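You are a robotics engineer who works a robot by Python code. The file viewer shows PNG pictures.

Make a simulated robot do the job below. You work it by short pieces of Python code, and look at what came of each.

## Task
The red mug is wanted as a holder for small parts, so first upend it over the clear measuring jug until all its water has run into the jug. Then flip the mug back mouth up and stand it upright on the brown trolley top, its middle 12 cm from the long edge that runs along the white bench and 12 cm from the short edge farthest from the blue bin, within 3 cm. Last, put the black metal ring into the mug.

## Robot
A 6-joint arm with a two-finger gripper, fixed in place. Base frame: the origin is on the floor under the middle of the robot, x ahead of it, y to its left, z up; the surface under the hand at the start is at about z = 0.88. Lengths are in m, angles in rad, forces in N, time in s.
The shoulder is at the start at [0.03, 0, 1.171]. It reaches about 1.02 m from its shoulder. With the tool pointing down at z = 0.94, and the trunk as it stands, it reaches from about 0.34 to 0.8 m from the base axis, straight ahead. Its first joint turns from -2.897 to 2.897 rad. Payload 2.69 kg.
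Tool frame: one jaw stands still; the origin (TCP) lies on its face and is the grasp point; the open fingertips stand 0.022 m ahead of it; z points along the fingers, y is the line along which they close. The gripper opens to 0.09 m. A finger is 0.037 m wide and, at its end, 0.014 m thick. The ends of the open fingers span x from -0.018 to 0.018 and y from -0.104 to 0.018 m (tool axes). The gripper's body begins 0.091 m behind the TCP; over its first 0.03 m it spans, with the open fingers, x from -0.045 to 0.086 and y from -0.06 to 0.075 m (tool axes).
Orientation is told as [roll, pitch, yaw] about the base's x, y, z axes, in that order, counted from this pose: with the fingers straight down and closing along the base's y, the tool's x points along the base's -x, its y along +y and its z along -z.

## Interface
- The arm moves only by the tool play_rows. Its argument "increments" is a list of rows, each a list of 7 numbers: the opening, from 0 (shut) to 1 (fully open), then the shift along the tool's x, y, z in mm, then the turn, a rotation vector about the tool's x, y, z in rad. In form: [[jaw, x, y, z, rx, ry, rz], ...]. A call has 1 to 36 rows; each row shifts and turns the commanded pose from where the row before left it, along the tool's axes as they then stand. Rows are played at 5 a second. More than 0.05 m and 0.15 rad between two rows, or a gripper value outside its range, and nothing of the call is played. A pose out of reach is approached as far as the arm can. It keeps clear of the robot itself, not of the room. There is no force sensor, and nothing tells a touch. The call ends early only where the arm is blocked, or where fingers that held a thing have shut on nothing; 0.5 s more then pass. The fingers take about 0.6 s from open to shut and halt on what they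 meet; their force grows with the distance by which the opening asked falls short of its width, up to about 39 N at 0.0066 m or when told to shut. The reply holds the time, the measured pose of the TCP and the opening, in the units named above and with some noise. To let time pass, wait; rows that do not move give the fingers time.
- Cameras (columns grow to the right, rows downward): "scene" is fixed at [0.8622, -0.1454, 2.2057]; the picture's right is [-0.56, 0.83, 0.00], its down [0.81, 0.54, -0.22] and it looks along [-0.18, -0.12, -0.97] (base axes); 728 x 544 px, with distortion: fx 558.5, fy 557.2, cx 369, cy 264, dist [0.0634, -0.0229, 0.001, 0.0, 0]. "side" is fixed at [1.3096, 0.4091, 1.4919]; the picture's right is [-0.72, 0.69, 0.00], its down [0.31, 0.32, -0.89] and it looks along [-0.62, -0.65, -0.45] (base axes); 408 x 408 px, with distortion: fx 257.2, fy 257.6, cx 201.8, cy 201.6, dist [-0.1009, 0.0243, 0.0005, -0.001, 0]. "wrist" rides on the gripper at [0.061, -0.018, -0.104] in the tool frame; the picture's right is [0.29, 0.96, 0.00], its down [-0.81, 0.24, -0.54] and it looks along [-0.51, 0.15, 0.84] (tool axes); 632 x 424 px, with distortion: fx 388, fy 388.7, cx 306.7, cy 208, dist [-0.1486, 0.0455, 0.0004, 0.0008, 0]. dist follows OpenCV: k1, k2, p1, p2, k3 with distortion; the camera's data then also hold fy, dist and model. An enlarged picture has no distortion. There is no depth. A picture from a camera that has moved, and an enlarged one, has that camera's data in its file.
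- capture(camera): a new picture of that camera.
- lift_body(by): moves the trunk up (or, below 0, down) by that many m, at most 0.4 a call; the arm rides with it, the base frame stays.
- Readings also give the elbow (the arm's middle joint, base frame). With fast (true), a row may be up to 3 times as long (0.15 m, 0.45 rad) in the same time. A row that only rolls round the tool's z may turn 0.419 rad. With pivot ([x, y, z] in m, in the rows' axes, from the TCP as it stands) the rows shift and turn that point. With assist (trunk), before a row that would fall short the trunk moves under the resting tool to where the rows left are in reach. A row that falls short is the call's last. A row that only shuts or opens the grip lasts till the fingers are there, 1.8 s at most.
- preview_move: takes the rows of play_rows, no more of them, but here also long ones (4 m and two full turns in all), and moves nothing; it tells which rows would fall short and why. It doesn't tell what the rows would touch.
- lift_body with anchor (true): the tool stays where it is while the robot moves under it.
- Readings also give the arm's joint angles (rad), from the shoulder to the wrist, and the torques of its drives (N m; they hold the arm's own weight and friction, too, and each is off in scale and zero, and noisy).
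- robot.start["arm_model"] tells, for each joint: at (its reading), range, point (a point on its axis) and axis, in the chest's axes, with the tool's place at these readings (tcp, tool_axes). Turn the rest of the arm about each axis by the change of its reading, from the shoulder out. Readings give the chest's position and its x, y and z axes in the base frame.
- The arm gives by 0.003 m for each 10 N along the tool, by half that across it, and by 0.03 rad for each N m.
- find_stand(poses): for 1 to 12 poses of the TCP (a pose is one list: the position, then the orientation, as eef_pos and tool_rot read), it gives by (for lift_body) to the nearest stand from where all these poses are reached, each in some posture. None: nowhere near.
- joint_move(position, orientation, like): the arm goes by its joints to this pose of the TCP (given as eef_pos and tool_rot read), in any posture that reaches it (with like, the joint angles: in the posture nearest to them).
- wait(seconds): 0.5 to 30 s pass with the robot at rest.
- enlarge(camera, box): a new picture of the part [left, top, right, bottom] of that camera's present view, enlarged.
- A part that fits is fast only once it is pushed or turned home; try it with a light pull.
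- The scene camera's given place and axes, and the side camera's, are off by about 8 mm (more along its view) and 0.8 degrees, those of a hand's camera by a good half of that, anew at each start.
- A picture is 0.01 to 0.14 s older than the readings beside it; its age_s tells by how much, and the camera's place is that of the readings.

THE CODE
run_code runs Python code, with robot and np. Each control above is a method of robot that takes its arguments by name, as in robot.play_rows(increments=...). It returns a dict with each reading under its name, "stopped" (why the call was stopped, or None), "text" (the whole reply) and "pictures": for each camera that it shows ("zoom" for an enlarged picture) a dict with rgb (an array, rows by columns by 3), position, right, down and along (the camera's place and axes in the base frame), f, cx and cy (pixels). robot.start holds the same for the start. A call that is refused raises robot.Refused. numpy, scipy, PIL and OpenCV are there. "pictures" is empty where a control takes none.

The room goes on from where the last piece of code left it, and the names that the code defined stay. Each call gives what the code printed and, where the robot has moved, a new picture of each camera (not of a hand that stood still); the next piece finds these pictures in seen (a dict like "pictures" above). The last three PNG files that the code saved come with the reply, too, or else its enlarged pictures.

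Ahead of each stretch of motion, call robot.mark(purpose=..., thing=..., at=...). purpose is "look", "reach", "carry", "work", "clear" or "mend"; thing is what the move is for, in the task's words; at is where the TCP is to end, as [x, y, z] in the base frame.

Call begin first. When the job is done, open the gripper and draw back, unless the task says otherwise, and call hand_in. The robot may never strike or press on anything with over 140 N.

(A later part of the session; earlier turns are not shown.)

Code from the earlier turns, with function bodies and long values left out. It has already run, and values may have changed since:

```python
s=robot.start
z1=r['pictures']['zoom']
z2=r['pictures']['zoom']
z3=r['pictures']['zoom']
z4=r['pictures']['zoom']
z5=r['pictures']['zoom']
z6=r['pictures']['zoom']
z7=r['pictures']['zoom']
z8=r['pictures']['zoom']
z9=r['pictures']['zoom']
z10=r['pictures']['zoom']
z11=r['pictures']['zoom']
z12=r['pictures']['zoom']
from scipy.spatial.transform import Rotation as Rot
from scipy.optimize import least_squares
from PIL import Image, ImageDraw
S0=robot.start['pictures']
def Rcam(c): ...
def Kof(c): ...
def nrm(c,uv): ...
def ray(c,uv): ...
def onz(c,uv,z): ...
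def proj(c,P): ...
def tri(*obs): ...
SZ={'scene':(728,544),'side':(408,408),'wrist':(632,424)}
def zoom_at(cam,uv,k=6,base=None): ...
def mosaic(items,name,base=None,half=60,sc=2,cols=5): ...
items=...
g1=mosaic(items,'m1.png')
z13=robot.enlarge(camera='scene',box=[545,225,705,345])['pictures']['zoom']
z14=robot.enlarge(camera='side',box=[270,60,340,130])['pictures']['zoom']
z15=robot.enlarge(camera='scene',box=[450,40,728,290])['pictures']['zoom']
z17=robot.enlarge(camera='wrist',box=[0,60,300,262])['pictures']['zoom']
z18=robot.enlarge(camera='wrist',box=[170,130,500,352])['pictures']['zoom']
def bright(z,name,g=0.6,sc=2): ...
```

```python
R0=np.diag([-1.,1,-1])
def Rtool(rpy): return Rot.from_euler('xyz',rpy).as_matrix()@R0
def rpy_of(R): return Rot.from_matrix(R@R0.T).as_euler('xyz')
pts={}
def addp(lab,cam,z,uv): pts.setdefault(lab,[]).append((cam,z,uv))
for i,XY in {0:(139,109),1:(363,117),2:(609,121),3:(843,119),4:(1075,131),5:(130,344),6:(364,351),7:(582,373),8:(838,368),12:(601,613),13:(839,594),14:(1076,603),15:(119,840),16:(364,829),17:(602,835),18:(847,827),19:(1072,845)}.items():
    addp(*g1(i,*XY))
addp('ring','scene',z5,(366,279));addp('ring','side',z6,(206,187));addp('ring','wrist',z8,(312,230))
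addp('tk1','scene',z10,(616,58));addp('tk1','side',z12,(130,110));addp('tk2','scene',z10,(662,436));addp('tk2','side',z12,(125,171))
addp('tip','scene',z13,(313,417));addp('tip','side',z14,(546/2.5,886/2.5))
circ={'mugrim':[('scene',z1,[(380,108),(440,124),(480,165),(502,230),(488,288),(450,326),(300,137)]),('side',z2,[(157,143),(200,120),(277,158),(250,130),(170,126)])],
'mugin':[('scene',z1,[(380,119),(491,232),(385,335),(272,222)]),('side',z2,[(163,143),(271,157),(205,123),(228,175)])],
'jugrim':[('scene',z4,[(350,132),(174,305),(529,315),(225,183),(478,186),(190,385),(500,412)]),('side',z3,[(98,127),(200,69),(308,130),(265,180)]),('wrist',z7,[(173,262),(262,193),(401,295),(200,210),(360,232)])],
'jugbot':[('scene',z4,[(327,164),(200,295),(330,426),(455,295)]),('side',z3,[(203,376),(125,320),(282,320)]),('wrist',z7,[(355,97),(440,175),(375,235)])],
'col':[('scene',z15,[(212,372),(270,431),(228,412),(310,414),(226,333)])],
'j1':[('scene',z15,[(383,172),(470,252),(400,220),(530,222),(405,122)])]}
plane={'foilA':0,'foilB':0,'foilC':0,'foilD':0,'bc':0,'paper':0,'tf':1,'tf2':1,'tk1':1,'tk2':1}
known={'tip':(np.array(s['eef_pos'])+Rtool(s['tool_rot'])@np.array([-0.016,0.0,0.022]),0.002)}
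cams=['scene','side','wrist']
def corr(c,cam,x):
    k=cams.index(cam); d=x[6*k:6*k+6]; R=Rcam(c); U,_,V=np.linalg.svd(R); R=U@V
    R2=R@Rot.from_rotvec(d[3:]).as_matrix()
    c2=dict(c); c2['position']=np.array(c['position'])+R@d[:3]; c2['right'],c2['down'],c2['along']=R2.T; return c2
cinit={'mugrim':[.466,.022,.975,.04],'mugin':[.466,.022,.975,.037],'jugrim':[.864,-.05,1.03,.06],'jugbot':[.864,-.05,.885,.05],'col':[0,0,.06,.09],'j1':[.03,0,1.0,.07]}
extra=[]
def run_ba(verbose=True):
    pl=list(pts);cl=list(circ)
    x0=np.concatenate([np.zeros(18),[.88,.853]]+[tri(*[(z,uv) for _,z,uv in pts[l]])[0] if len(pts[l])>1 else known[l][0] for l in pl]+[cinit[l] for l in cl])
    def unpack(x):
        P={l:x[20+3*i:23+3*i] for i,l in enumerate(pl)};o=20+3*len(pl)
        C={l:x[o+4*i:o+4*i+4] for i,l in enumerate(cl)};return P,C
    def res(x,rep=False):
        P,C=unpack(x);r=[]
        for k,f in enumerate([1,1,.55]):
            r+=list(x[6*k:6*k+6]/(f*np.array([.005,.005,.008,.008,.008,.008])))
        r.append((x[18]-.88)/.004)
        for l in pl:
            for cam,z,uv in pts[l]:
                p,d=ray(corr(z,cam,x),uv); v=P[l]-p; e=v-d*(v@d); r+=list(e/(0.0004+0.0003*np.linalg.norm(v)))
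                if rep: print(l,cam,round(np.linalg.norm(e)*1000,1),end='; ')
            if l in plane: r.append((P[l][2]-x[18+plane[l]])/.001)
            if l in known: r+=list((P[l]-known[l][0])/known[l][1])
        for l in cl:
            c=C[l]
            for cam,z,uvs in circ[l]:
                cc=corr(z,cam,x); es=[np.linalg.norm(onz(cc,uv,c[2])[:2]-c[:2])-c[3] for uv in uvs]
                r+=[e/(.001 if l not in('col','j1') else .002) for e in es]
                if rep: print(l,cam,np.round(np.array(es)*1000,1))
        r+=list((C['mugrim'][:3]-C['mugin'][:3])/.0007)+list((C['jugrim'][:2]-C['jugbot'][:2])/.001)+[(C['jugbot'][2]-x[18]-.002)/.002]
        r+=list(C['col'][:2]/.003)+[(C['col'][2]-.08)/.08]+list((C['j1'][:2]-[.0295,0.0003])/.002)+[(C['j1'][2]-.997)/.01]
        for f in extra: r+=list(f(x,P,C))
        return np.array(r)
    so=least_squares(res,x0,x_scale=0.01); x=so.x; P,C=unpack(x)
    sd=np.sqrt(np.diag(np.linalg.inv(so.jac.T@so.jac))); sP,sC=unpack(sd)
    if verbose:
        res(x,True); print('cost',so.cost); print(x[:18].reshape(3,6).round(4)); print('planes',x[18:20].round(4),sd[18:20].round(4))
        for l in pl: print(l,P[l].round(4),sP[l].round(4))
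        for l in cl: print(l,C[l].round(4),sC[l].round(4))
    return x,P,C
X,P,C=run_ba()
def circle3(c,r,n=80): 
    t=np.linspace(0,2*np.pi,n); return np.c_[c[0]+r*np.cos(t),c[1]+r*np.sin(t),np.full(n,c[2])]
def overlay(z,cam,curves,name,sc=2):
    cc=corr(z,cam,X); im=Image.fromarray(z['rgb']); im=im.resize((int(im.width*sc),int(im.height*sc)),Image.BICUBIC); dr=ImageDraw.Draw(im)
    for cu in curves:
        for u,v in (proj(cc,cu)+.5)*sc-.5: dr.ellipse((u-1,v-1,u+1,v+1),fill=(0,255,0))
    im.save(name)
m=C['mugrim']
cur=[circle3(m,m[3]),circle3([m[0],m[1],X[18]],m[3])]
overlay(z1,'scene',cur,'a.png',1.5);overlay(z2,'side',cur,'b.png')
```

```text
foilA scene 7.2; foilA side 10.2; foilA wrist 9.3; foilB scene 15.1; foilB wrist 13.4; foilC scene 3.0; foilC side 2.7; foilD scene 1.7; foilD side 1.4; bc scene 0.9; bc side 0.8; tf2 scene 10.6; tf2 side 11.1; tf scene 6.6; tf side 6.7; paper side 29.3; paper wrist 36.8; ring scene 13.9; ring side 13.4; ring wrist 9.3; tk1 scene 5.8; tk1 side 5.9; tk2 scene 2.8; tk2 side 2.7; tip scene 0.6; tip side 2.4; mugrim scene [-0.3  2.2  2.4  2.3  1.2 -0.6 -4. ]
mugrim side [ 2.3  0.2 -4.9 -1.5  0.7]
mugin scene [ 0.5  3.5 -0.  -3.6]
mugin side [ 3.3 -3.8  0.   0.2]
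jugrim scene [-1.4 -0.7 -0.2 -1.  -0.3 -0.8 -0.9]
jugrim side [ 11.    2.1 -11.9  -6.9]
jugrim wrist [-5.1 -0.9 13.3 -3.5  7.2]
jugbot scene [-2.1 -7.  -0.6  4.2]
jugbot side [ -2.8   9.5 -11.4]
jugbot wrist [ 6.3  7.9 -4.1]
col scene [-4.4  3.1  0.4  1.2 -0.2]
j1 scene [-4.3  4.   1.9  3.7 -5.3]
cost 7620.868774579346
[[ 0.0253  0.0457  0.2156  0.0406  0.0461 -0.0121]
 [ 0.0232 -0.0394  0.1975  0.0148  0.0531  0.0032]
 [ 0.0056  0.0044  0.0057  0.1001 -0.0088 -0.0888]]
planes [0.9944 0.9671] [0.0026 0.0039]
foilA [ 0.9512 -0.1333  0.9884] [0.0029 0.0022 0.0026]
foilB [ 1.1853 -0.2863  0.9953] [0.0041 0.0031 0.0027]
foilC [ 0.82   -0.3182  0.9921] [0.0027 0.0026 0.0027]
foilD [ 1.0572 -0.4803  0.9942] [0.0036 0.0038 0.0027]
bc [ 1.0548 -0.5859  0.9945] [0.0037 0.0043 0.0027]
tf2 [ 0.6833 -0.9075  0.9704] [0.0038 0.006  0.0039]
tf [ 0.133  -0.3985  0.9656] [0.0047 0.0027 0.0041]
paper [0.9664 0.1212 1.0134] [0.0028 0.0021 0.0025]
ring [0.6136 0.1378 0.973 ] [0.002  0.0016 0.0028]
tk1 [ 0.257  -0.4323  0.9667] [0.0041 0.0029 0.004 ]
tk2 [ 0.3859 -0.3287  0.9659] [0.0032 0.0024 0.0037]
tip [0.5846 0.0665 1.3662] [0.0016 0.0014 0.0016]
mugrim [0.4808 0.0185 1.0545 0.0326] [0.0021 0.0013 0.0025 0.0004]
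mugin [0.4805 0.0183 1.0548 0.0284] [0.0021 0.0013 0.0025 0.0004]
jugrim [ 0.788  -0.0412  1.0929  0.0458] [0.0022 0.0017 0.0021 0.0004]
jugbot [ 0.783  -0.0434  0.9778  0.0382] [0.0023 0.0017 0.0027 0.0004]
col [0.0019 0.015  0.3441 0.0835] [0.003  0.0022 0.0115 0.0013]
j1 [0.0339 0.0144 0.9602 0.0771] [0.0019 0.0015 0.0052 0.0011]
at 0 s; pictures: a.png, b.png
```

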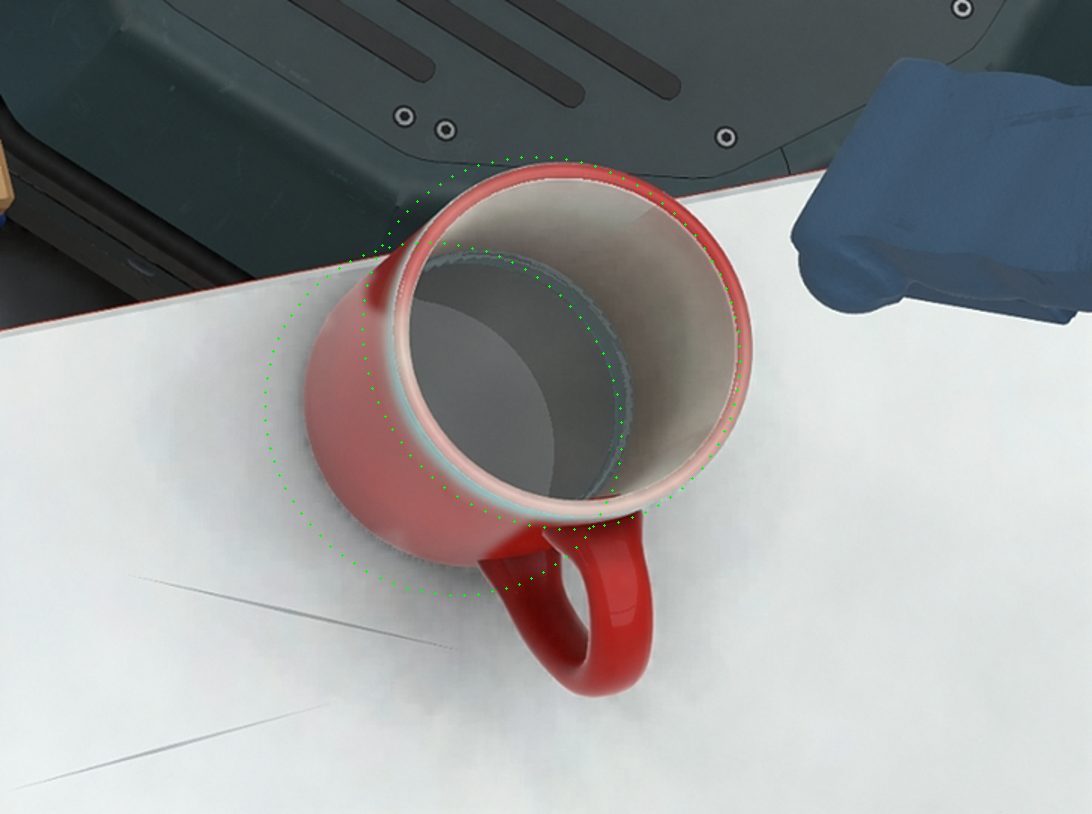

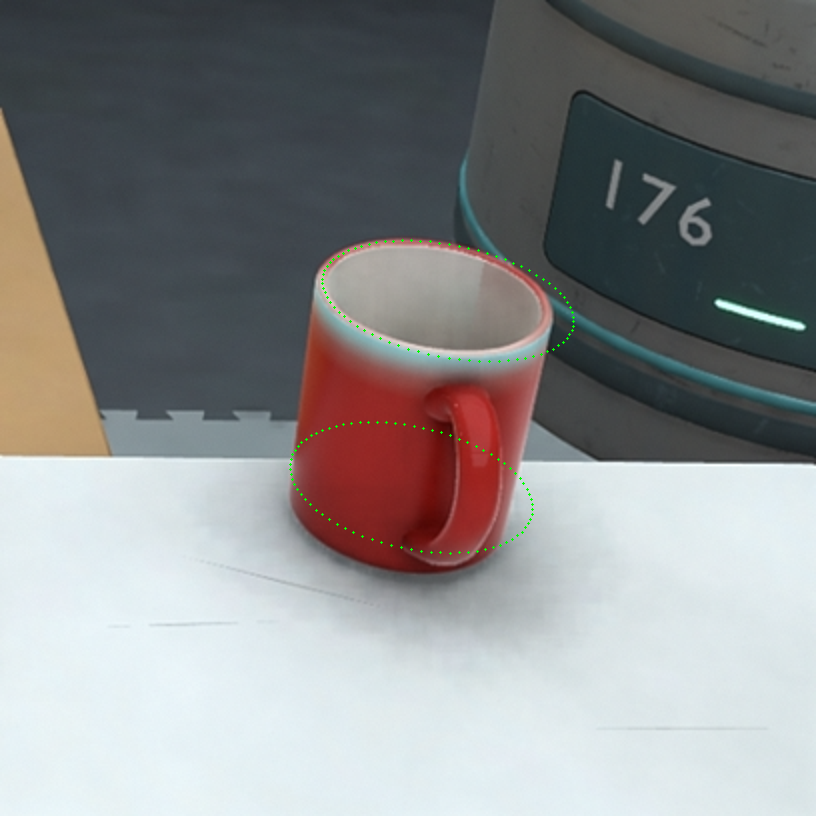

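```python
pts.pop('paper')
X,P,C=run_ba()
m=C['mugrim']
cur=[circle3(m,m[3]),circle3([m[0],m[1],X[18]],m[3])]
overlay(z1,'scene',cur,'a.png',1.5);overlay(z2,'side',cur,'b.png')
```

```text
foilA scene 0.3; foilA side 0.2; foilA wrist 0.0; foilB scene 0.1; foilB wrist 0.2; foilC scene 0.1; foilC side 0.2; foilD scene 0.3; foilD side 0.3; bc scene 0.1; bc side 0.1; tf2 scene 0.3; tf2 side 0.4; tf scene 0.2; tf side 0.2; ring scene 0.4; ring side 0.1; ring wrist 0.2; tk1 scene 0.3; tk1 side 0.6; tk2 scene 0.5; tk2 side 0.5; tip scene 0.3; tip side 0.3; mugrim scene [-0.   0.7 -0.2  0.  -0.  -0.5 -0.8]
mugrim side [ 0.9 -0.2  0.   0.4 -0.4]
mugin scene [ 0.1  0.3  0.5 -0. ]
mugin side [ 0.5 -0.  -0.6 -0.7]
jugrim scene [-0.3  0.3  0.1  0.3  0.4 -0.1 -0.8]
jugrim side [ 0.2 -0.5  0.9 -0.3]
jugrim wrist [-0.4  0.   0.7  0.8 -1.4]
jugbot scene [-0.9 -0.4 -0.8 -0.7]
jugbot side [-0.1 -0.1 -0.1]
jugbot wrist [1.1 1.  1. ]
col scene [-2.4  1.8  0.3 -1.9  2.2]
j1 scene [-1.   0.5  0.8 -0.3  0.1]
cost 16.864161768535062
[[-0.0042  0.0003  0.0019 -0.0076 -0.0001 -0.0004]
 [-0.0008 -0.0006 -0.0035 -0.0022  0.0026  0.0028]
 [ 0.0002 -0.0021 -0.0031  0.0016 -0.0036 -0.002 ]]
planes [0.8838 0.8556] [0.0028 0.0043]
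foilA [ 1.0843 -0.1763  0.8841] [0.0033 0.0026 0.0028]
foilB [ 1.4086 -0.4037  0.8837] [0.005  0.0039 0.003 ]
foilC [ 0.9146 -0.4204  0.8841] [0.0031 0.003  0.0029]
foilD [ 1.2389 -0.6471  0.884 ] [0.0044 0.0045 0.0029]
bc [ 1.2393 -0.7929  0.8837] [0.0046 0.0051 0.0029]
tf2 [ 0.7504 -1.2123  0.8553] [0.0046 0.007  0.0043]
tf [ 0.0524 -0.5167  0.8556] [0.0048 0.003  0.0044]
ring [0.6695 0.1822 0.9032] [0.0021 0.0018 0.0029]
tk1 [ 0.2032 -0.5624  0.8561] [0.0042 0.0032 0.0043]
tk2 [ 0.3619 -0.4287  0.8554] [0.0034 0.0026 0.0041]
tip [0.5808 0.0903 1.3783] [0.0016 0.0014 0.0016]
mugrim [0.4745 0.0255 0.9784 0.0396] [0.0021 0.0013 0.0027 0.0004]
mugin [0.4746 0.0254 0.9785 0.0358] [0.0021 0.0014 0.0027 0.0004]
jugrim [ 0.868  -0.0515  1.0279  0.0591] [0.0024 0.0019 0.0022 0.0004]
jugbot [ 0.8679 -0.0507  0.8855  0.0484] [0.0026 0.002  0.0028 0.0004]
col [-0.0008 -0.0025  0.2055  0.0988] [0.003  0.0023 0.0133 0.0013]
j1 [3.010e-02 9.000e-04 9.892e-01 8.580e-02] [0.0019 0.0015 0.0055 0.0011]
at 0 s; pictures: a.png, b.png
```

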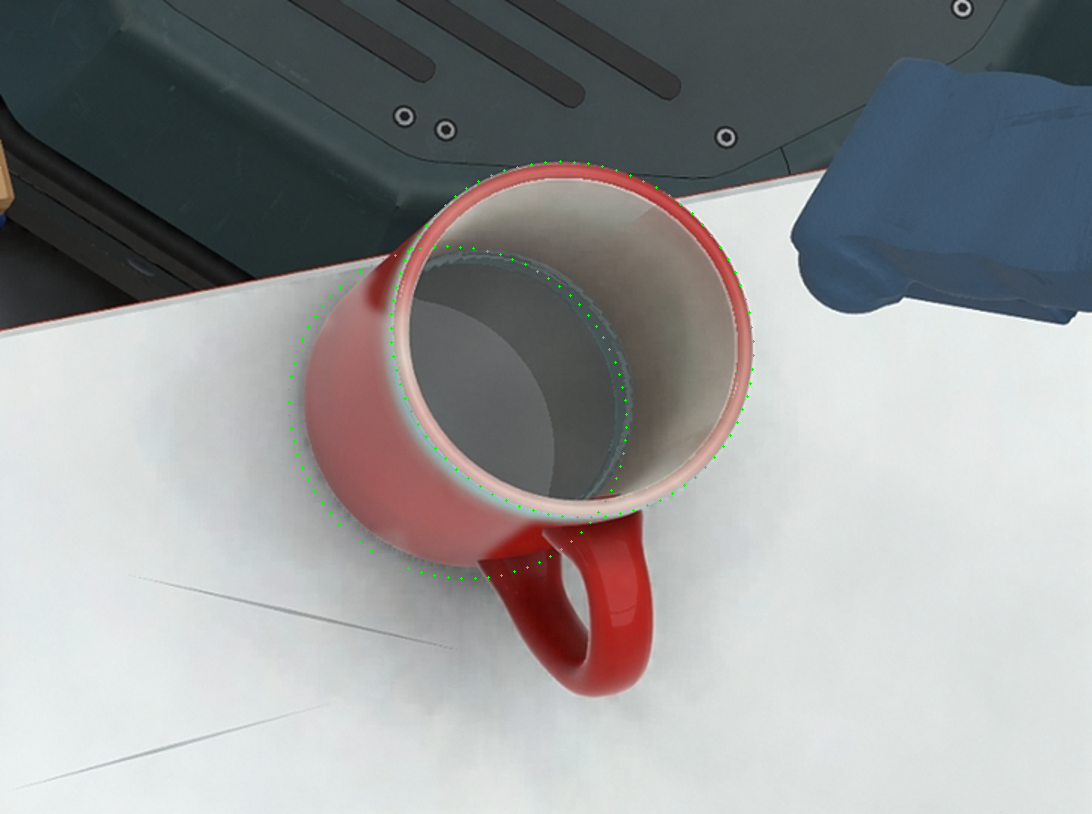

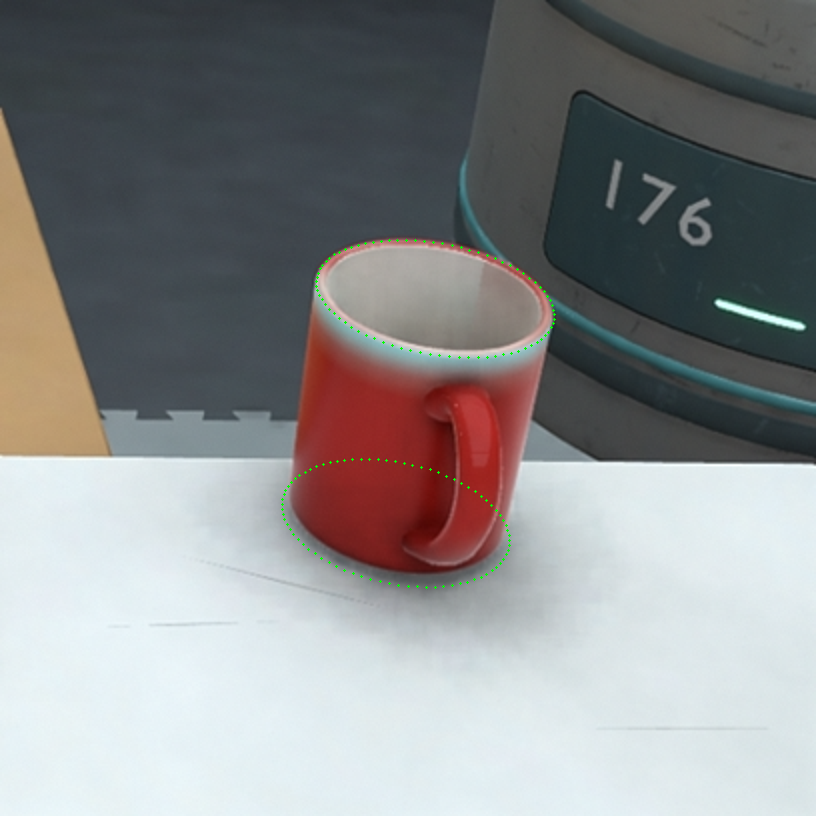

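```python
ZB,ZT=X[18],X[19]
cs=lambda z:corr(z,'scene',X); cd=lambda z:corr(z,'side',X); cw=lambda z:corr(z,'wrist',X)
c0=onz(cs(z11),(503,309),ZT); c1=onz(cs(S0['scene']),(71,348),ZT); c1b=onz(cs(z11),(0,408),ZT); c2=P['tf']
print(c0,c1,c1b,c2)
ul=(c1-c0)/np.linalg.norm(c1-c0); us=(c2-c0)/np.linalg.norm(c2-c0); print(ul,us,ul@us,np.linalg.norm(c1-c0),np.linalg.norm(c2-c0))
TGT=c0+.12*ul+.12*us; print('target',TGT)
print('bench edge',onz(cs(z11),(0,472),ZB),onz(cs(z11),(690,338),ZB))
print('tape',tri((cs(S0['scene']),(310.5,201)),(cd(S0['side']),(180,201))))
# handle
for zz in [.93,.94,.95,.96]:
    h=onz(cs(z1),(403,463),zz); h2=onz(cd(z2),(240,232),zz); print(zz,h.round(4),np.degrees(np.arctan2(*(h-m[:3])[[1,0]])),np.linalg.norm((h-m[:3])[:2]),h2.round(4))
h=onz(cs(z1),(397,352),.965);print('root',np.degrees(np.arctan2(*(h-m[:3])[[1,0]])),np.linalg.norm((h-m[:3])[:2]))
# water level
for zz in np.arange(.89,.95,.01): print(round(zz,3),[round(np.linalg.norm(onz(cs(z1),uv,zz)[:2]-m[:2]),4) for uv in [(421,270),(385,195),(320,168)]], round(np.linalg.norm(onz(cs(z1),(369,295),zz)[:2]-m[:2]),4))
print('jug handle',onz(cs(z4),(437,35),1.01),onz(cs(z4),(405,148),1.02), tri((cs(z4),(425,80)),(cd(z3),(270,68)),(cw(z7),(270,135))))
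print('ring', [np.linalg.norm(onz(cs(z5),uv,P['ring'][2])[:2]-P['ring'][:2]).round(4) for uv in [(448,276),(374,363),(359,195),(284,280),(327,278)]], onz(cs(z5),(383,190),.894)-P['ring'])
# gripper geometry
Rs=Rtool(s['tool_rot']);ps=np.array(s['eef_pos'])
def ontool(c,uv,ax,val,R=Rs,p0=ps):
    p,d=ray(c,uv);p=R.T@(p-p0);d=R.T@d; return (p+d*(val-p[ax])/d[ax]).round(4)
for nm,uv in dict(pivot=(418,335),padtop=(268,588),padbase=(254,577),padbot=(188,712),tip=(150,753),back=(110,690),fixtip=(546,886),fixroot=(652,310),body=(370,280)).items():
    print(nm,ontool(cd(z14),np.array(uv)/2.5,0,-0.018),ontool(cd(z14),np.array(uv)/2.5,0,-0.015))
for nm,uv in dict(padtopfar=(328,582),padbotfar=(250,700)).items():
    print(nm,ontool(cd(z14),np.array(uv)/2.5,0,0.018),ontool(cd(z14),np.array(uv)/2.5,0,0.015))
for nm,uv in dict(padtip=(92,195),padroot=(75,402),tip=(60,85),t2=(110,150)).items():
    print('w',nm,ontool(cw(z17),np.array(uv)/2,0,0.018),ontool(cw(z17),np.array(uv)/2,0,0.015))
for nm,uv in dict(padrootfar=(130,762),tipfar=(163,470)).items():
    print('w',nm,ontool(cw(z17),np.array(uv)/2,0,-0.018),ontool(cw(z17),np.array(uv)/2,0,-0.015))
for nm,uv in dict(ftip=(545,56),froot=(553,480)).items():
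    print('w',nm,ontool(cw(z18),np.array(uv)/2,0,0.018),ontool(cw(z18),np.array(uv)/2,0,0.015))
print('w frootfar',ontool(cw(z18),np.array((426,798))/2,0,-0.018))
print('pad root tri',Rs.T@(tri((cd(z14),np.array((268,588))/2.5),(cw(z17),(65,381)))[0]-ps),Rs.T@(tri((cd(z14),np.array((328,582))/2.5),(cw(z17),(37.5,201)))[0]-ps))
```

```text
[ 0.48185377 -0.08645761  0.85558686] [ 1.17703057 -0.7839744   0.85558686] [ 0.65576962 -0.25926857  0.85558686] [ 0.05235734 -0.51673549  0.85558601]
[ 0.70591771 -0.70829386  0.        ] [-7.06463801e-01 -7.07749177e-01 -1.40943041e-06] 0.0025890856566119134 0.9847844801971951 0.6079524938626352
target [ 0.48178824 -0.25638277  0.85558669]
bench edge [ 0.68508597 -0.24033304  0.88383683] [ 0.45299415 -0.00811403  0.88383683]
tape (array([ 0.5766, -0.5166,  0.904 ]), [0.0018, 0.0018])
0.93 [0.5253 0.0795 0.93  ] 46.78497160766565 0.07419612025121375 [0.4864 0.0578 0.93  ]
0.94 [0.5279 0.0777 0.94  ] 44.35647010549902 0.07477924924193663 [0.5011 0.064  0.94  ]
0.95 [0.5306 0.0759 0.95  ] 41.96975935907537 0.07549450585762305 [0.5157 0.0703 0.95  ]
0.96 [0.5333 0.0741 0.96  ] 39.63181576967876 0.07633817624773044 [0.5304 0.0765 0.96  ]
root 43.15431782718428 0.0404172415151607
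0.89 [np.float64(0.0391), np.float64(0.0392), np.float64(0.0374)] 0.022
0.9 [np.float64(0.0361), np.float64(0.0357), np.float64(0.0351)] 0.0201
0.91 [np.float64(0.0331), np.float64(0.0323), np.float64(0.033)] 0.0186
0.92 [np.float64(0.0303), np.float64(0.0288), np.float64(0.0311)] 0.0177
0.93 [np.float64(0.0276), np.float64(0.0254), np.float64(0.0295)] 0.0174
0.94 [np.float64(0.0252), np.float64(0.0221), np.float64(0.0282)] 0.0177
jug handle [ 0.77416364 -0.07597262  1.01      ] [ 0.81275051 -0.06519224  1.02      ] (array([ 0.7874, -0.0726,  1.0176]), [0.0025, 0.0028, 0.0033])
ring [np.float64(0.026), np.float64(0.0253), np.float64(0.0257), np.float64(0.0252), np.float64(0.0118)] [-0.02830167 -0.00668725 -0.00923389]
pivot [-0.018  -0.0457 -0.0809] [-0.015  -0.0472 -0.0809]
padtop [-0.018  -0.0709 -0.0314] [-0.015  -0.0725 -0.0311]
padbase [-0.018  -0.0746 -0.0334] [-0.015  -0.0762 -0.0331]
padbot [-0.018  -0.0859 -0.0049] [-0.015  -0.0876 -0.0045]
tip [-0.018  -0.0939  0.0045] [-0.015  -0.0956  0.0049]
back [-0.018 -0.106 -0.008] [-0.015  -0.1077 -0.0076]
fixtip [-0.018   0.0018  0.0227] [-0.015   0.0005  0.0231]
fixroot [-0.018   0.0017 -0.0858] [-0.015   0.0004 -0.0858]
body [-0.018  -0.0581 -0.091 ] [-0.015  -0.0596 -0.091 ]
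padtopfar [ 0.018  -0.076  -0.0303] [ 0.015  -0.0744 -0.0305]
padbotfar [ 0.018  -0.0908 -0.0043] [ 0.015  -0.0892 -0.0046]
w padtip [ 0.018  -0.0832 -0.0119] [ 0.015  -0.0874 -0.0061]
w padroot [ 0.018  -0.0693 -0.0348] [ 0.015  -0.0725 -0.0304]
w tip [ 0.018  -0.0951  0.0032] [ 0.015 -0.1    0.01 ]
w t2 [ 0.018  -0.0867 -0.0049] [ 0.015  -0.091   0.0014]
w padrootfar [-0.018  -0.0776 -0.0236] [-0.015  -0.0755 -0.0265]
w tipfar [-0.018  -0.0965  0.0108] [-0.015  -0.0937  0.0067]
w ftip [ 0.018  -0.0019  0.0157] [ 0.015  -0.0009  0.0232]
w froot [ 0.018  -0.0022 -0.0442] [ 0.015  -0.0012 -0.0404]
w frootfar [-0.018  -0.0004 -0.0379]
pad root tri [-0.01193938 -0.0736     -0.03032394] [ 0.01426037 -0.0735     -0.03017154]
at 0 s; pictures: none, as the robot has not moved
```

```python
def toolcurve(pts_,R=Rs,p0=ps): return np.array(pts_)@R.T+p0
t=np.linspace(0,2*np.pi,60)
def ringz(z,r): return np.c_[r*np.cos(t),r*np.sin(t),np.full(60,z)]
def ringy(y,r,z=-.238): return np.c_[r*np.cos(t),np.full(60,y),z+r*np.sin(t)]
cur=[toolcurve(c) for c in [ringz(-.15,.045),ringy(-.035,.05),ringy(.035,.05)]]
overlay(z9,'side',cur,'a.png',2.5)
z19=robot.enlarge(camera='scene',box=[560,215,728,360])['pictures']['zoom']
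overlay(z19,'scene',cur,'b.png',1.6)
for nm,uv in dict(hinge=(320,156),hingeout=(341,160),drop=(213,226),dropb=(262,248)).items():
    print(nm,[ontool(cd(z9),uv,0,v) for v in (-.04,-.02,0)])
```

```text
hinge [array([-0.04  ,  0.0968, -0.1603]), array([-0.02  ,  0.0905, -0.1621]), array([ 0.    ,  0.0841, -0.164 ])]
hingeout [array([-0.04  ,  0.1126, -0.1565]), array([-0.02  ,  0.1066, -0.1582]), array([ 0.    ,  0.1007, -0.16  ])]
drop [array([-0.04  ,  0.0234, -0.1134]), array([-0.02  ,  0.015 , -0.1139]), array([ 0.    ,  0.0065, -0.1144])]
dropb [array([-0.04  ,  0.0688, -0.0958]), array([-0.02  ,  0.0616, -0.0958]), array([ 0.    ,  0.0545, -0.0959])]
at 0 s; pictures: a.png, b.png
```

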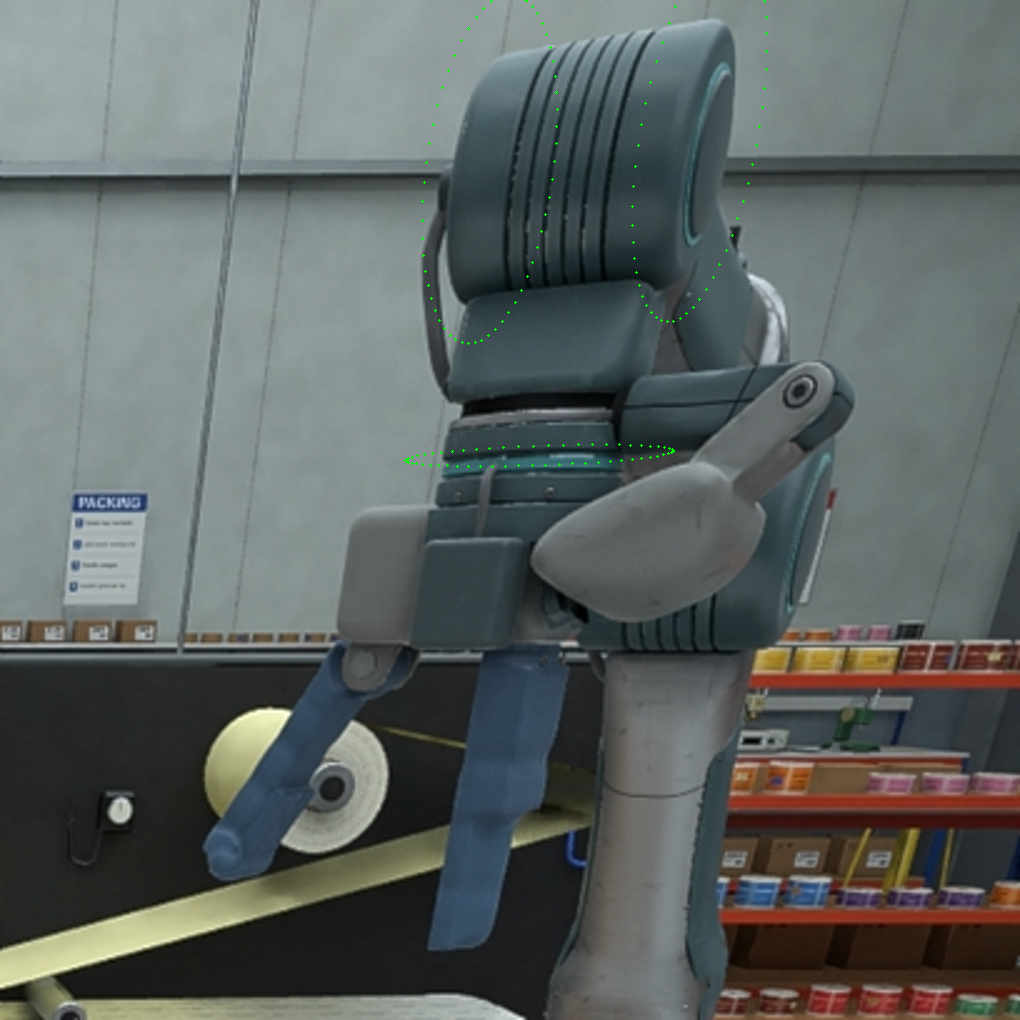

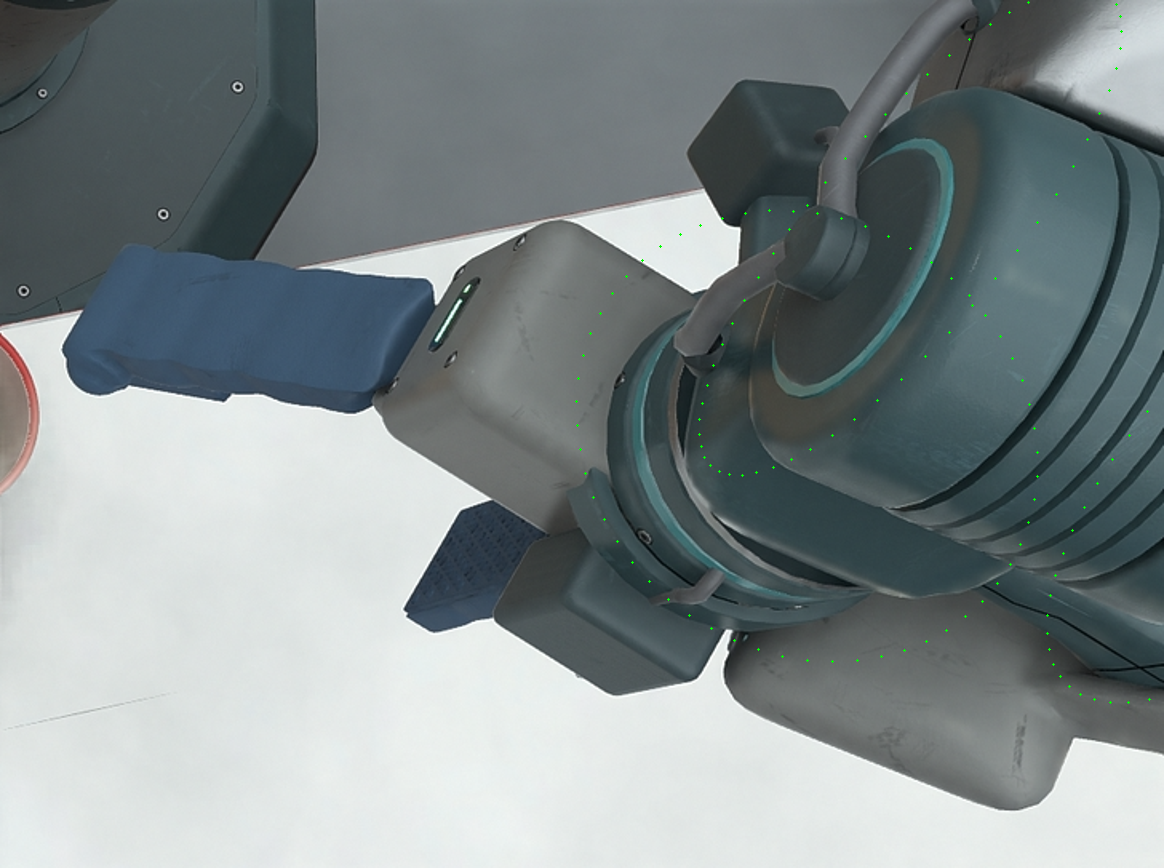

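```python
AM=s['arm_model']; qa=np.array(AM['at']); PT=np.array(AM['point']); AX=np.array(AM['axis']); RG=np.array(AM['range'])
TA=np.array(AM['tool_axes']).T
chest_p=np.array(s['chest position']); chest_R=np.array(s['chest axes']).T
J=[0,1,3,4,5,6]
def orth(R):
    U,_,V=np.linalg.svd(R); return U@V
def fk(q,full=False):
    R=np.eye(3);t=np.zeros(3);js={}
    for i in J:
        js[i]=chest_p+chest_R@(R@PT[i]+t)
        Ri=Rot.from_rotvec(AX[i]/np.linalg.norm(AX[i])*(q[i]-qa[i])).as_matrix()
        t=t+R@(PT[i]-Ri@PT[i]);R=R@Ri
    p=chest_p+chest_R@(R@np.array(AM['tcp'])+t);Rt=orth(chest_R@R@TA)
    return (p,Rt,js) if full else (p,Rt)
print(fk(s['joint angles'])[0],rpy_of(fk(s['joint angles'])[1]))
def ik(p,R,q0):
    q=np.array(q0,float)
    def f(x):
        q[J]=x;pp,RR=fk(q);return np.r_[pp-p,.3*Rot.from_matrix(RR@R.T).as_rotvec()]
    so=least_squares(f,np.clip(q[J],RG[J,0]+1e-3,RG[J,1]-1e-3),bounds=(RG[J,0],RG[J,1]));q[J]=so.x
    return q.copy(),np.linalg.norm(so.fun)
def Rside(az,pitch=0):
    a,b=np.radians([az,pitch]);z=np.array([np.cos(a)*np.cos(b),np.sin(a)*np.cos(b),-np.sin(b)]);y=np.array([np.sin(a),-np.cos(a),0]);return np.c_[np.cross(y,z),y,z]
def rows_from(poses,p0,Rr):
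    rows=[]
    for j,p,R in poses:
        rows.append([float(j)]+list(map(float,1000*Rr.T@(p-p0)))+list(map(float,Rot.from_matrix(Rr.T@R).as_rotvec())));p0,Rr=p,R
    a=np.array(rows);print(len(rows),'rows; max step',np.linalg.norm(a[:,1:4],axis=1).max().round(1),np.linalg.norm(a[:,4:],axis=1).max().round(3))
    return rows
def prof(n,a=.25,b=.25):
    u=(np.arange(n*20)+.5)/(n*20);v=np.ones_like(u)
    if a>0:v*=np.sin(np.pi/2*np.clip(u/a,0,1))
    if b>0:v*=np.sin(np.pi/2*np.clip((1-u)/b,0,1))
    c=np.cumsum(v);return c[19::20]/c[-1]
def check(poses,q,every=1):
    for i,(j,p,R) in enumerate(poses):
        q,e=ik(p,R,q)
        if i%every==0 or i==len(poses)-1 or e>1e-3: print(i,round(j,2),p.round(3),'z',R[:,2].round(2),'q',q[J].round(2),'wr',fk(q,True)[2][5].round(3),'ERR %.4f'%e if e>1e-3 else '')
    return q
MUG=np.array([m[0],m[1],ZB]); HG=.058; RM=.0385
Rg=Rside(44,2); pg=MUG+[0,0,HG]+Rg[:,1]*(RM+.003)-Rg[:,2]*.002
ppre=pg-Rg[:,2]*.075+[0,0,.01]
q0=np.array(s['joint angles'])
for g in (1.8,-1.8):
    qg,e=ik(ppre,Rg,[.5,1,0,2.2,g,1.5,0]);print(qg.round(2),e)
print('realsense', Rs.T@(tri((cs(z19),(725/1.6,680/1.6)),(cd(z9),(213,226)))[0]-ps), Rs.T@(tri((cs(z19),(1035/1.6,805/1.6)),(cd(z9),(285,212)))[0]-ps))
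```

```text
[0.55940085 0.08917666 1.4017503 ] [ 1.45093425e-04 -5.48911636e-04 -1.33281536e-05]
[ 0.73  1.05  0.    2.3   1.64  1.55 -0.21] 6.644812757621229e-12
[-0.33  1.15  0.    2.57 -2.86  2.01  0.1 ] 0.25617022015101476
realsense [-0.03867312  0.023      -0.11347757] [-0.03125254  0.0797     -0.12376275]
at 0 s; pictures: none, as the robot has not moved
```

```python
qg,e=ik(ppre,Rg,[.5,1,0,2.2,1.8,1.5,0])
def slerp(Ra,Rb,u): return Ra@Rot.from_rotvec(u*Rot.from_matrix(Ra.T@Rb).as_rotvec()).as_matrix()
def bez(cp,u):
    cp=[np.array(c,float) for c in cp]
    while len(cp)>1: cp=[(1-u)*a+u*b for a,b in zip(cp,cp[1:])]
    return cp[0]
cmd_p,cmd_R=ps.copy(),Rs.copy()
for u in np.linspace(0,1,9):
    p,R=fk(q0+(qg-q0)*u);print(p.round(3),R[:,2].round(2))
poses=[(1,bez([ps,ppre-Rg[:,2]*.06+[0,0,.08],ppre],u),slerp(Rs,Rg,u)) for u in prof(23,.2,.3)]
rows=rows_from(poses,cmd_p,cmd_R)
q=check(poses,q0,2)
print(robot.preview_move(increments=rows)['text'])
q,e=ik(pg,Rg,q);print('grasp',q.round(2),e)
JUG=C['jugrim'][:3]
for az in (44,35,25):
  for th in (0,90,180):
    R=Rside(az,2)@Rot.from_rotvec([0,0,-np.radians(th)]).as_matrix()
    lip=np.array([.036,-.078,0]); p=JUG+[0,0,.04+(.06 if th==0 else 0)]-R@lip
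    q2,e=ik(p,R,[.3,1,0,1,1.6,1.1,1-np.radians(th)]);print(az,th,p.round(3),R[:,0].round(2),q2.round(2),round(e,4))
for az in (30,15,0):
    R=Rside(az,2);p=TGT+[0,0,HG]+R[:,1]*RM;q2,e=ik(p,R,q);print('place',az,q2.round(2),round(e,4))
```

```text
[0.559 0.089 1.402] [ 0.  0. -1.]
[0.557 0.077 1.305] [-0.23  0.19 -0.96]
[0.544 0.065 1.225] [-0.38  0.42 -0.83]
[0.526 0.053 1.163] [-0.41  0.66 -0.64]
[0.511 0.041 1.114] [-0.31  0.85 -0.42]
[0.499 0.024 1.073] [-0.1   0.97 -0.21]
[4.880e-01 1.000e-03 1.035e+00] [ 0.18  0.98 -0.07]
[ 0.474 -0.028  0.996] [ 0.47  0.88 -0.  ]
[ 0.448 -0.058  0.955] [ 0.72  0.69 -0.03]
23 rows; max step 40.2 0.138
0 1 [0.562 0.086 1.395] z [-0.01  0.02 -1.  ] q [-0.15  0.35  1.07  0.02  1.73  0.17] wr [0.564 0.082 1.633] 
2 1 [0.542 0.062 1.348] z [-0.05  0.13 -0.99] q [-0.06  0.28  1.31  0.14  1.59  0.19] wr [0.553 0.031 1.584] 
4 1 [0.514 0.03  1.281] z [-0.07  0.32 -0.95] q [0.09 0.23 1.58 0.32 1.45 0.17] wr [ 0.532 -0.046  1.506] 
6 1 [4.900e-01 1.000e-03 1.217e+00] z [-0.06  0.5  -0.87] q [0.24 0.25 1.78 0.5  1.35 0.11] wr [ 0.505 -0.118  1.423] 
8 1 [ 0.471 -0.023  1.16 ] z [-0.01  0.65 -0.76] q [0.38 0.31 1.93 0.68 1.29 0.02] wr [ 0.474 -0.179  1.34 ] 
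10 1 [ 0.456 -0.041  1.109] z [ 0.07  0.78 -0.63] q [ 0.51  0.42  2.04  0.84  1.28 -0.06] wr [ 0.439 -0.226  1.258] 
12 1 [ 0.446 -0.055  1.065] z [ 0.19  0.85 -0.48] q [ 0.61  0.55  2.12  1.    1.29 -0.13] wr [ 0.401 -0.258  1.18 ] 
14 1 [ 0.44  -0.063  1.026] z [ 0.32  0.88 -0.34] q [ 0.69  0.69  2.17  1.16  1.32 -0.18] wr [ 0.363 -0.272  1.108] 
16 1 [ 0.439 -0.065  0.995] z [ 0.47  0.86 -0.21] q [ 0.74  0.83  2.21  1.32  1.38 -0.21] wr [ 0.327 -0.269  1.045] 
18 1 [ 0.442 -0.063  0.972] z [ 0.6   0.79 -0.11] q [ 0.75  0.95  2.25  1.48  1.45 -0.22] wr [ 0.298 -0.252  0.998] 
20 1 [ 0.446 -0.06   0.959] z [ 0.69  0.72 -0.05] q [ 0.74  1.03  2.29  1.6   1.52 -0.21] wr [ 0.282 -0.232  0.971] 
22 1 [ 0.448 -0.058  0.955] z [ 0.72  0.69 -0.03] q [ 0.73  1.05  2.3   1.64  1.55 -0.21] wr [ 0.277 -0.223  0.963] 
every row is in reach
grasp [ 0.52  1.08  0.    2.24  1.86  1.59 -0.18] 1.3825376274025829e-14
44 0 [ 0.921 -0.108  1.092] [0.03 0.02 1.  ] [0.36 1.41 0.   0.52 1.7  1.15 1.19] 0.0
44 90 [ 0.895 -0.075  1.146] [-0.69  0.72  0.  ] [ 0.33  1.16  0.    0.91  1.77  1.14 -0.53] 0.0
44 180 [0.815 0.005 1.104] [-0.03 -0.02 -1.  ] [ 0.25  0.97  0.    1.45  1.98  1.19 -2.49] 0.0
35 0 [ 0.912 -0.116  1.092] [0.03 0.02 1.  ] [0.35 1.23 0.   0.91 1.9  1.05 0.93] 0.0
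35 90 [ 0.891 -0.079  1.146] [-0.57  0.82  0.  ] [ 0.31  1.05  0.    1.13  1.95  1.03 -0.71] 0.0
35 180 [0.824 0.013 1.104] [-0.03 -0.02 -1.  ] [ 0.2   0.93  0.    1.54  2.19  1.1  -2.61] 0.0
25 0 [ 0.9   -0.123  1.092] [0.03 0.01 1.  ] [0.33 1.12 0.   1.16 2.14 0.96 0.7 ] 0.0
25 90 [ 0.886 -0.083  1.146] [-0.42  0.91  0.  ] [ 0.28  0.97  0.    1.31  2.19  0.93 -0.9 ] 0.0
25 180 [0.836 0.02  1.104] [-0.03 -0.01 -1.  ] [ 0.14  0.9   0.    1.6   2.45  1.02 -2.75] 0.0
place 30 [0.99 1.19 0.   1.8  1.62 1.53 0.15] 0.0
place 15 [ 0.99  1.16  0.    1.99  1.89  1.54 -0.01] 0.0
place 0 [ 0.94  1.16  0.    2.15  2.2   1.63 -0.13] 0.0
at 0 s; pictures: scene, wrist, side
```

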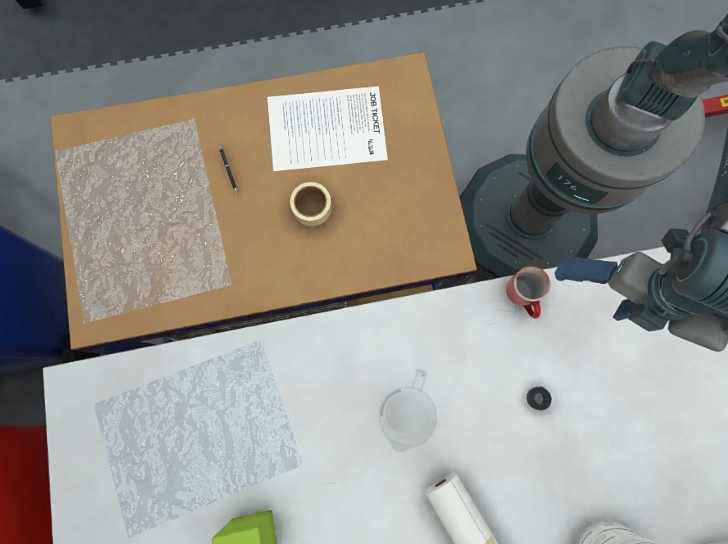

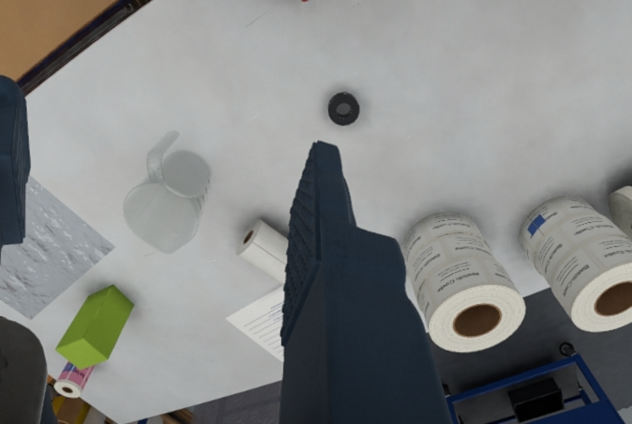

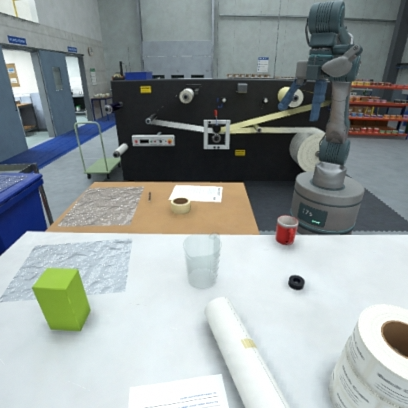

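```python
def boxpts(x,y,z,n=4): return np.array([[a,b,c] for a in np.linspace(*x,n) for b in np.linspace(*y,n) for c in np.linspace(*z,n)])
mv=np.array([[a,-.044-l*np.sin(.53)-w*np.cos(.53),-.081+l*np.cos(.53)-w*np.sin(.53)] for a in(-.018,0,.018) for l in np.linspace(0,.103,8) for w in(0,.016)])
HAND=np.vstack([boxpts((-.018,.018),(0,.018),(-.025,.022)),boxpts((-.018,.018),(0,.028),(-.091,-.025)),mv,boxpts((-.045,.086),(-.06,.075),(-.125,-.091),7),boxpts((-.045,.05),(-.06,.115),(-.18,-.125)),boxpts((-.045,.045),(-.045,.045),(-.28,-.18))])
def cyl_dist(W,c,r,z0,z1):
    dr=np.linalg.norm(W[:,:2]-c[:2],axis=1)-r;dz=np.maximum(W[:,2]-z1,z0-W[:,2])
    return np.where((dr<0)&(dz<0),np.maximum(dr,dz),np.hypot(np.maximum(dr,0),np.maximum(dz,0))).min()
cl=min(cyl_dist(HAND@R.T+p,MUG,.04,ZB,.979) for _,p,R in poses);print('clearance',cl)
def play(poses,**k):
    global cmd_p,cmd_R,last
    rows=rows_from(poses,cmd_p,cmd_R)
    last=robot.play_rows(increments=rows,**k);print(last['text'])
    cmd_p,cmd_R=poses[-1][1].copy(),poses[-1][2].copy()
    print('stopped',last['stopped'],'err',(np.array(last['eef_pos'])-cmd_p).round(4),Rot.from_matrix(cmd_R.T@Rtool(last['tool_rot'])).as_rotvec().round(4))
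    return last
if cl>.012:
    robot.mark(purpose='reach',thing='red mug',at=pg.tolist())
    play(poses)
```

```text
clearance 0.02837325018506292
23 rows; max step 40.2 0.138
t: 5.8
eef_pos: [0.4477, -0.0576, 0.9547]
tool_rot: [0.174, 1.536, -2.2]
gripper_width: 0.0901
joint angles: [0.74, 1.051, 0.0, 2.309, 1.639, 1.553, -0.227]
joint torques: [-1.38, -23.45, 0.16, 1.78, -0.37, 1.44, 0.36]
elbow: [0.3017, -0.2503, 1.3368]
joints allow a turn about the tool's z of: [3.142, -2.793]
trunk travel left (down, up): [-0.24, 0.3]
chest position: [0.0025, -0.0019, 1.1714]
chest axes: [[1.0, 0.0, -0.0025], [0.0, 1.0, 0.0015], [0.0025, -0.0015, 1.0]]
stopped None err [-0.0002  0.0003  0.0002] [-0.0005  0.0006 -0.006 ]
at 6 s; pictures: scene, wrist, side
```

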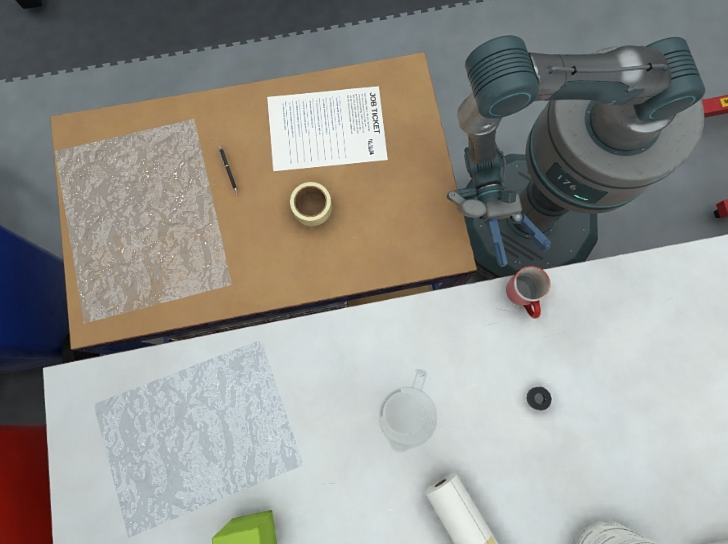

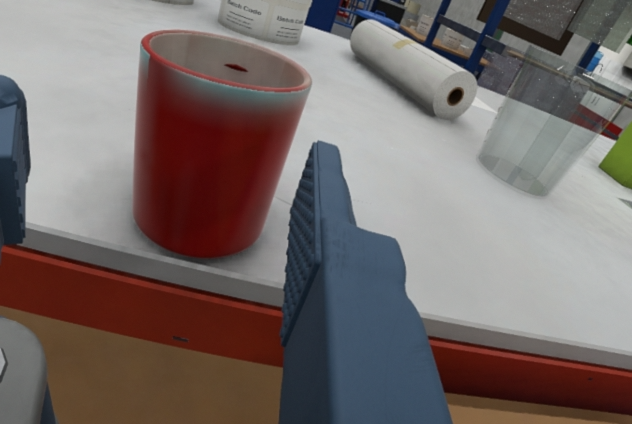

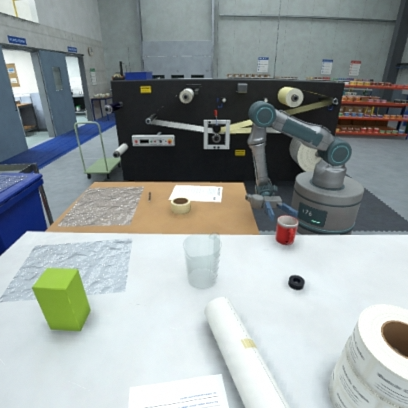

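```python
p1,R1=np.array(last['eef_pos']),Rtool(last['tool_rot'])
S1=dict(seen)
fing=np.array([[x,0,z] for x in(-.016,.016) for z in np.linspace(-.04,.022,10)]+[[x,0,.022] for x in np.linspace(-.016,.016,6)])
cur=[circle3(m,m[3]),circle3([m[0],m[1],ZB],.036),toolcurve(fing,R1,p1),circle3(JUG,.059),circle3([*JUG[:2],ZB],.0484)]
y1=robot.enlarge(camera='scene',box=[430,185,580,325])['pictures']['zoom']
y2=robot.enlarge(camera='side',box=[238,180,310,252])['pictures']['zoom']
y3=robot.enlarge(camera='wrist',box=[50,10,440,270])['pictures']['zoom']
overlay(y1,'scene',cur,'a.png',2);overlay(y2,'side',cur,'b.png',2.5);overlay(y3,'wrist',cur,'c.png',2)
```

```text
at 6 s; pictures: a.png, b.png, c.png
```

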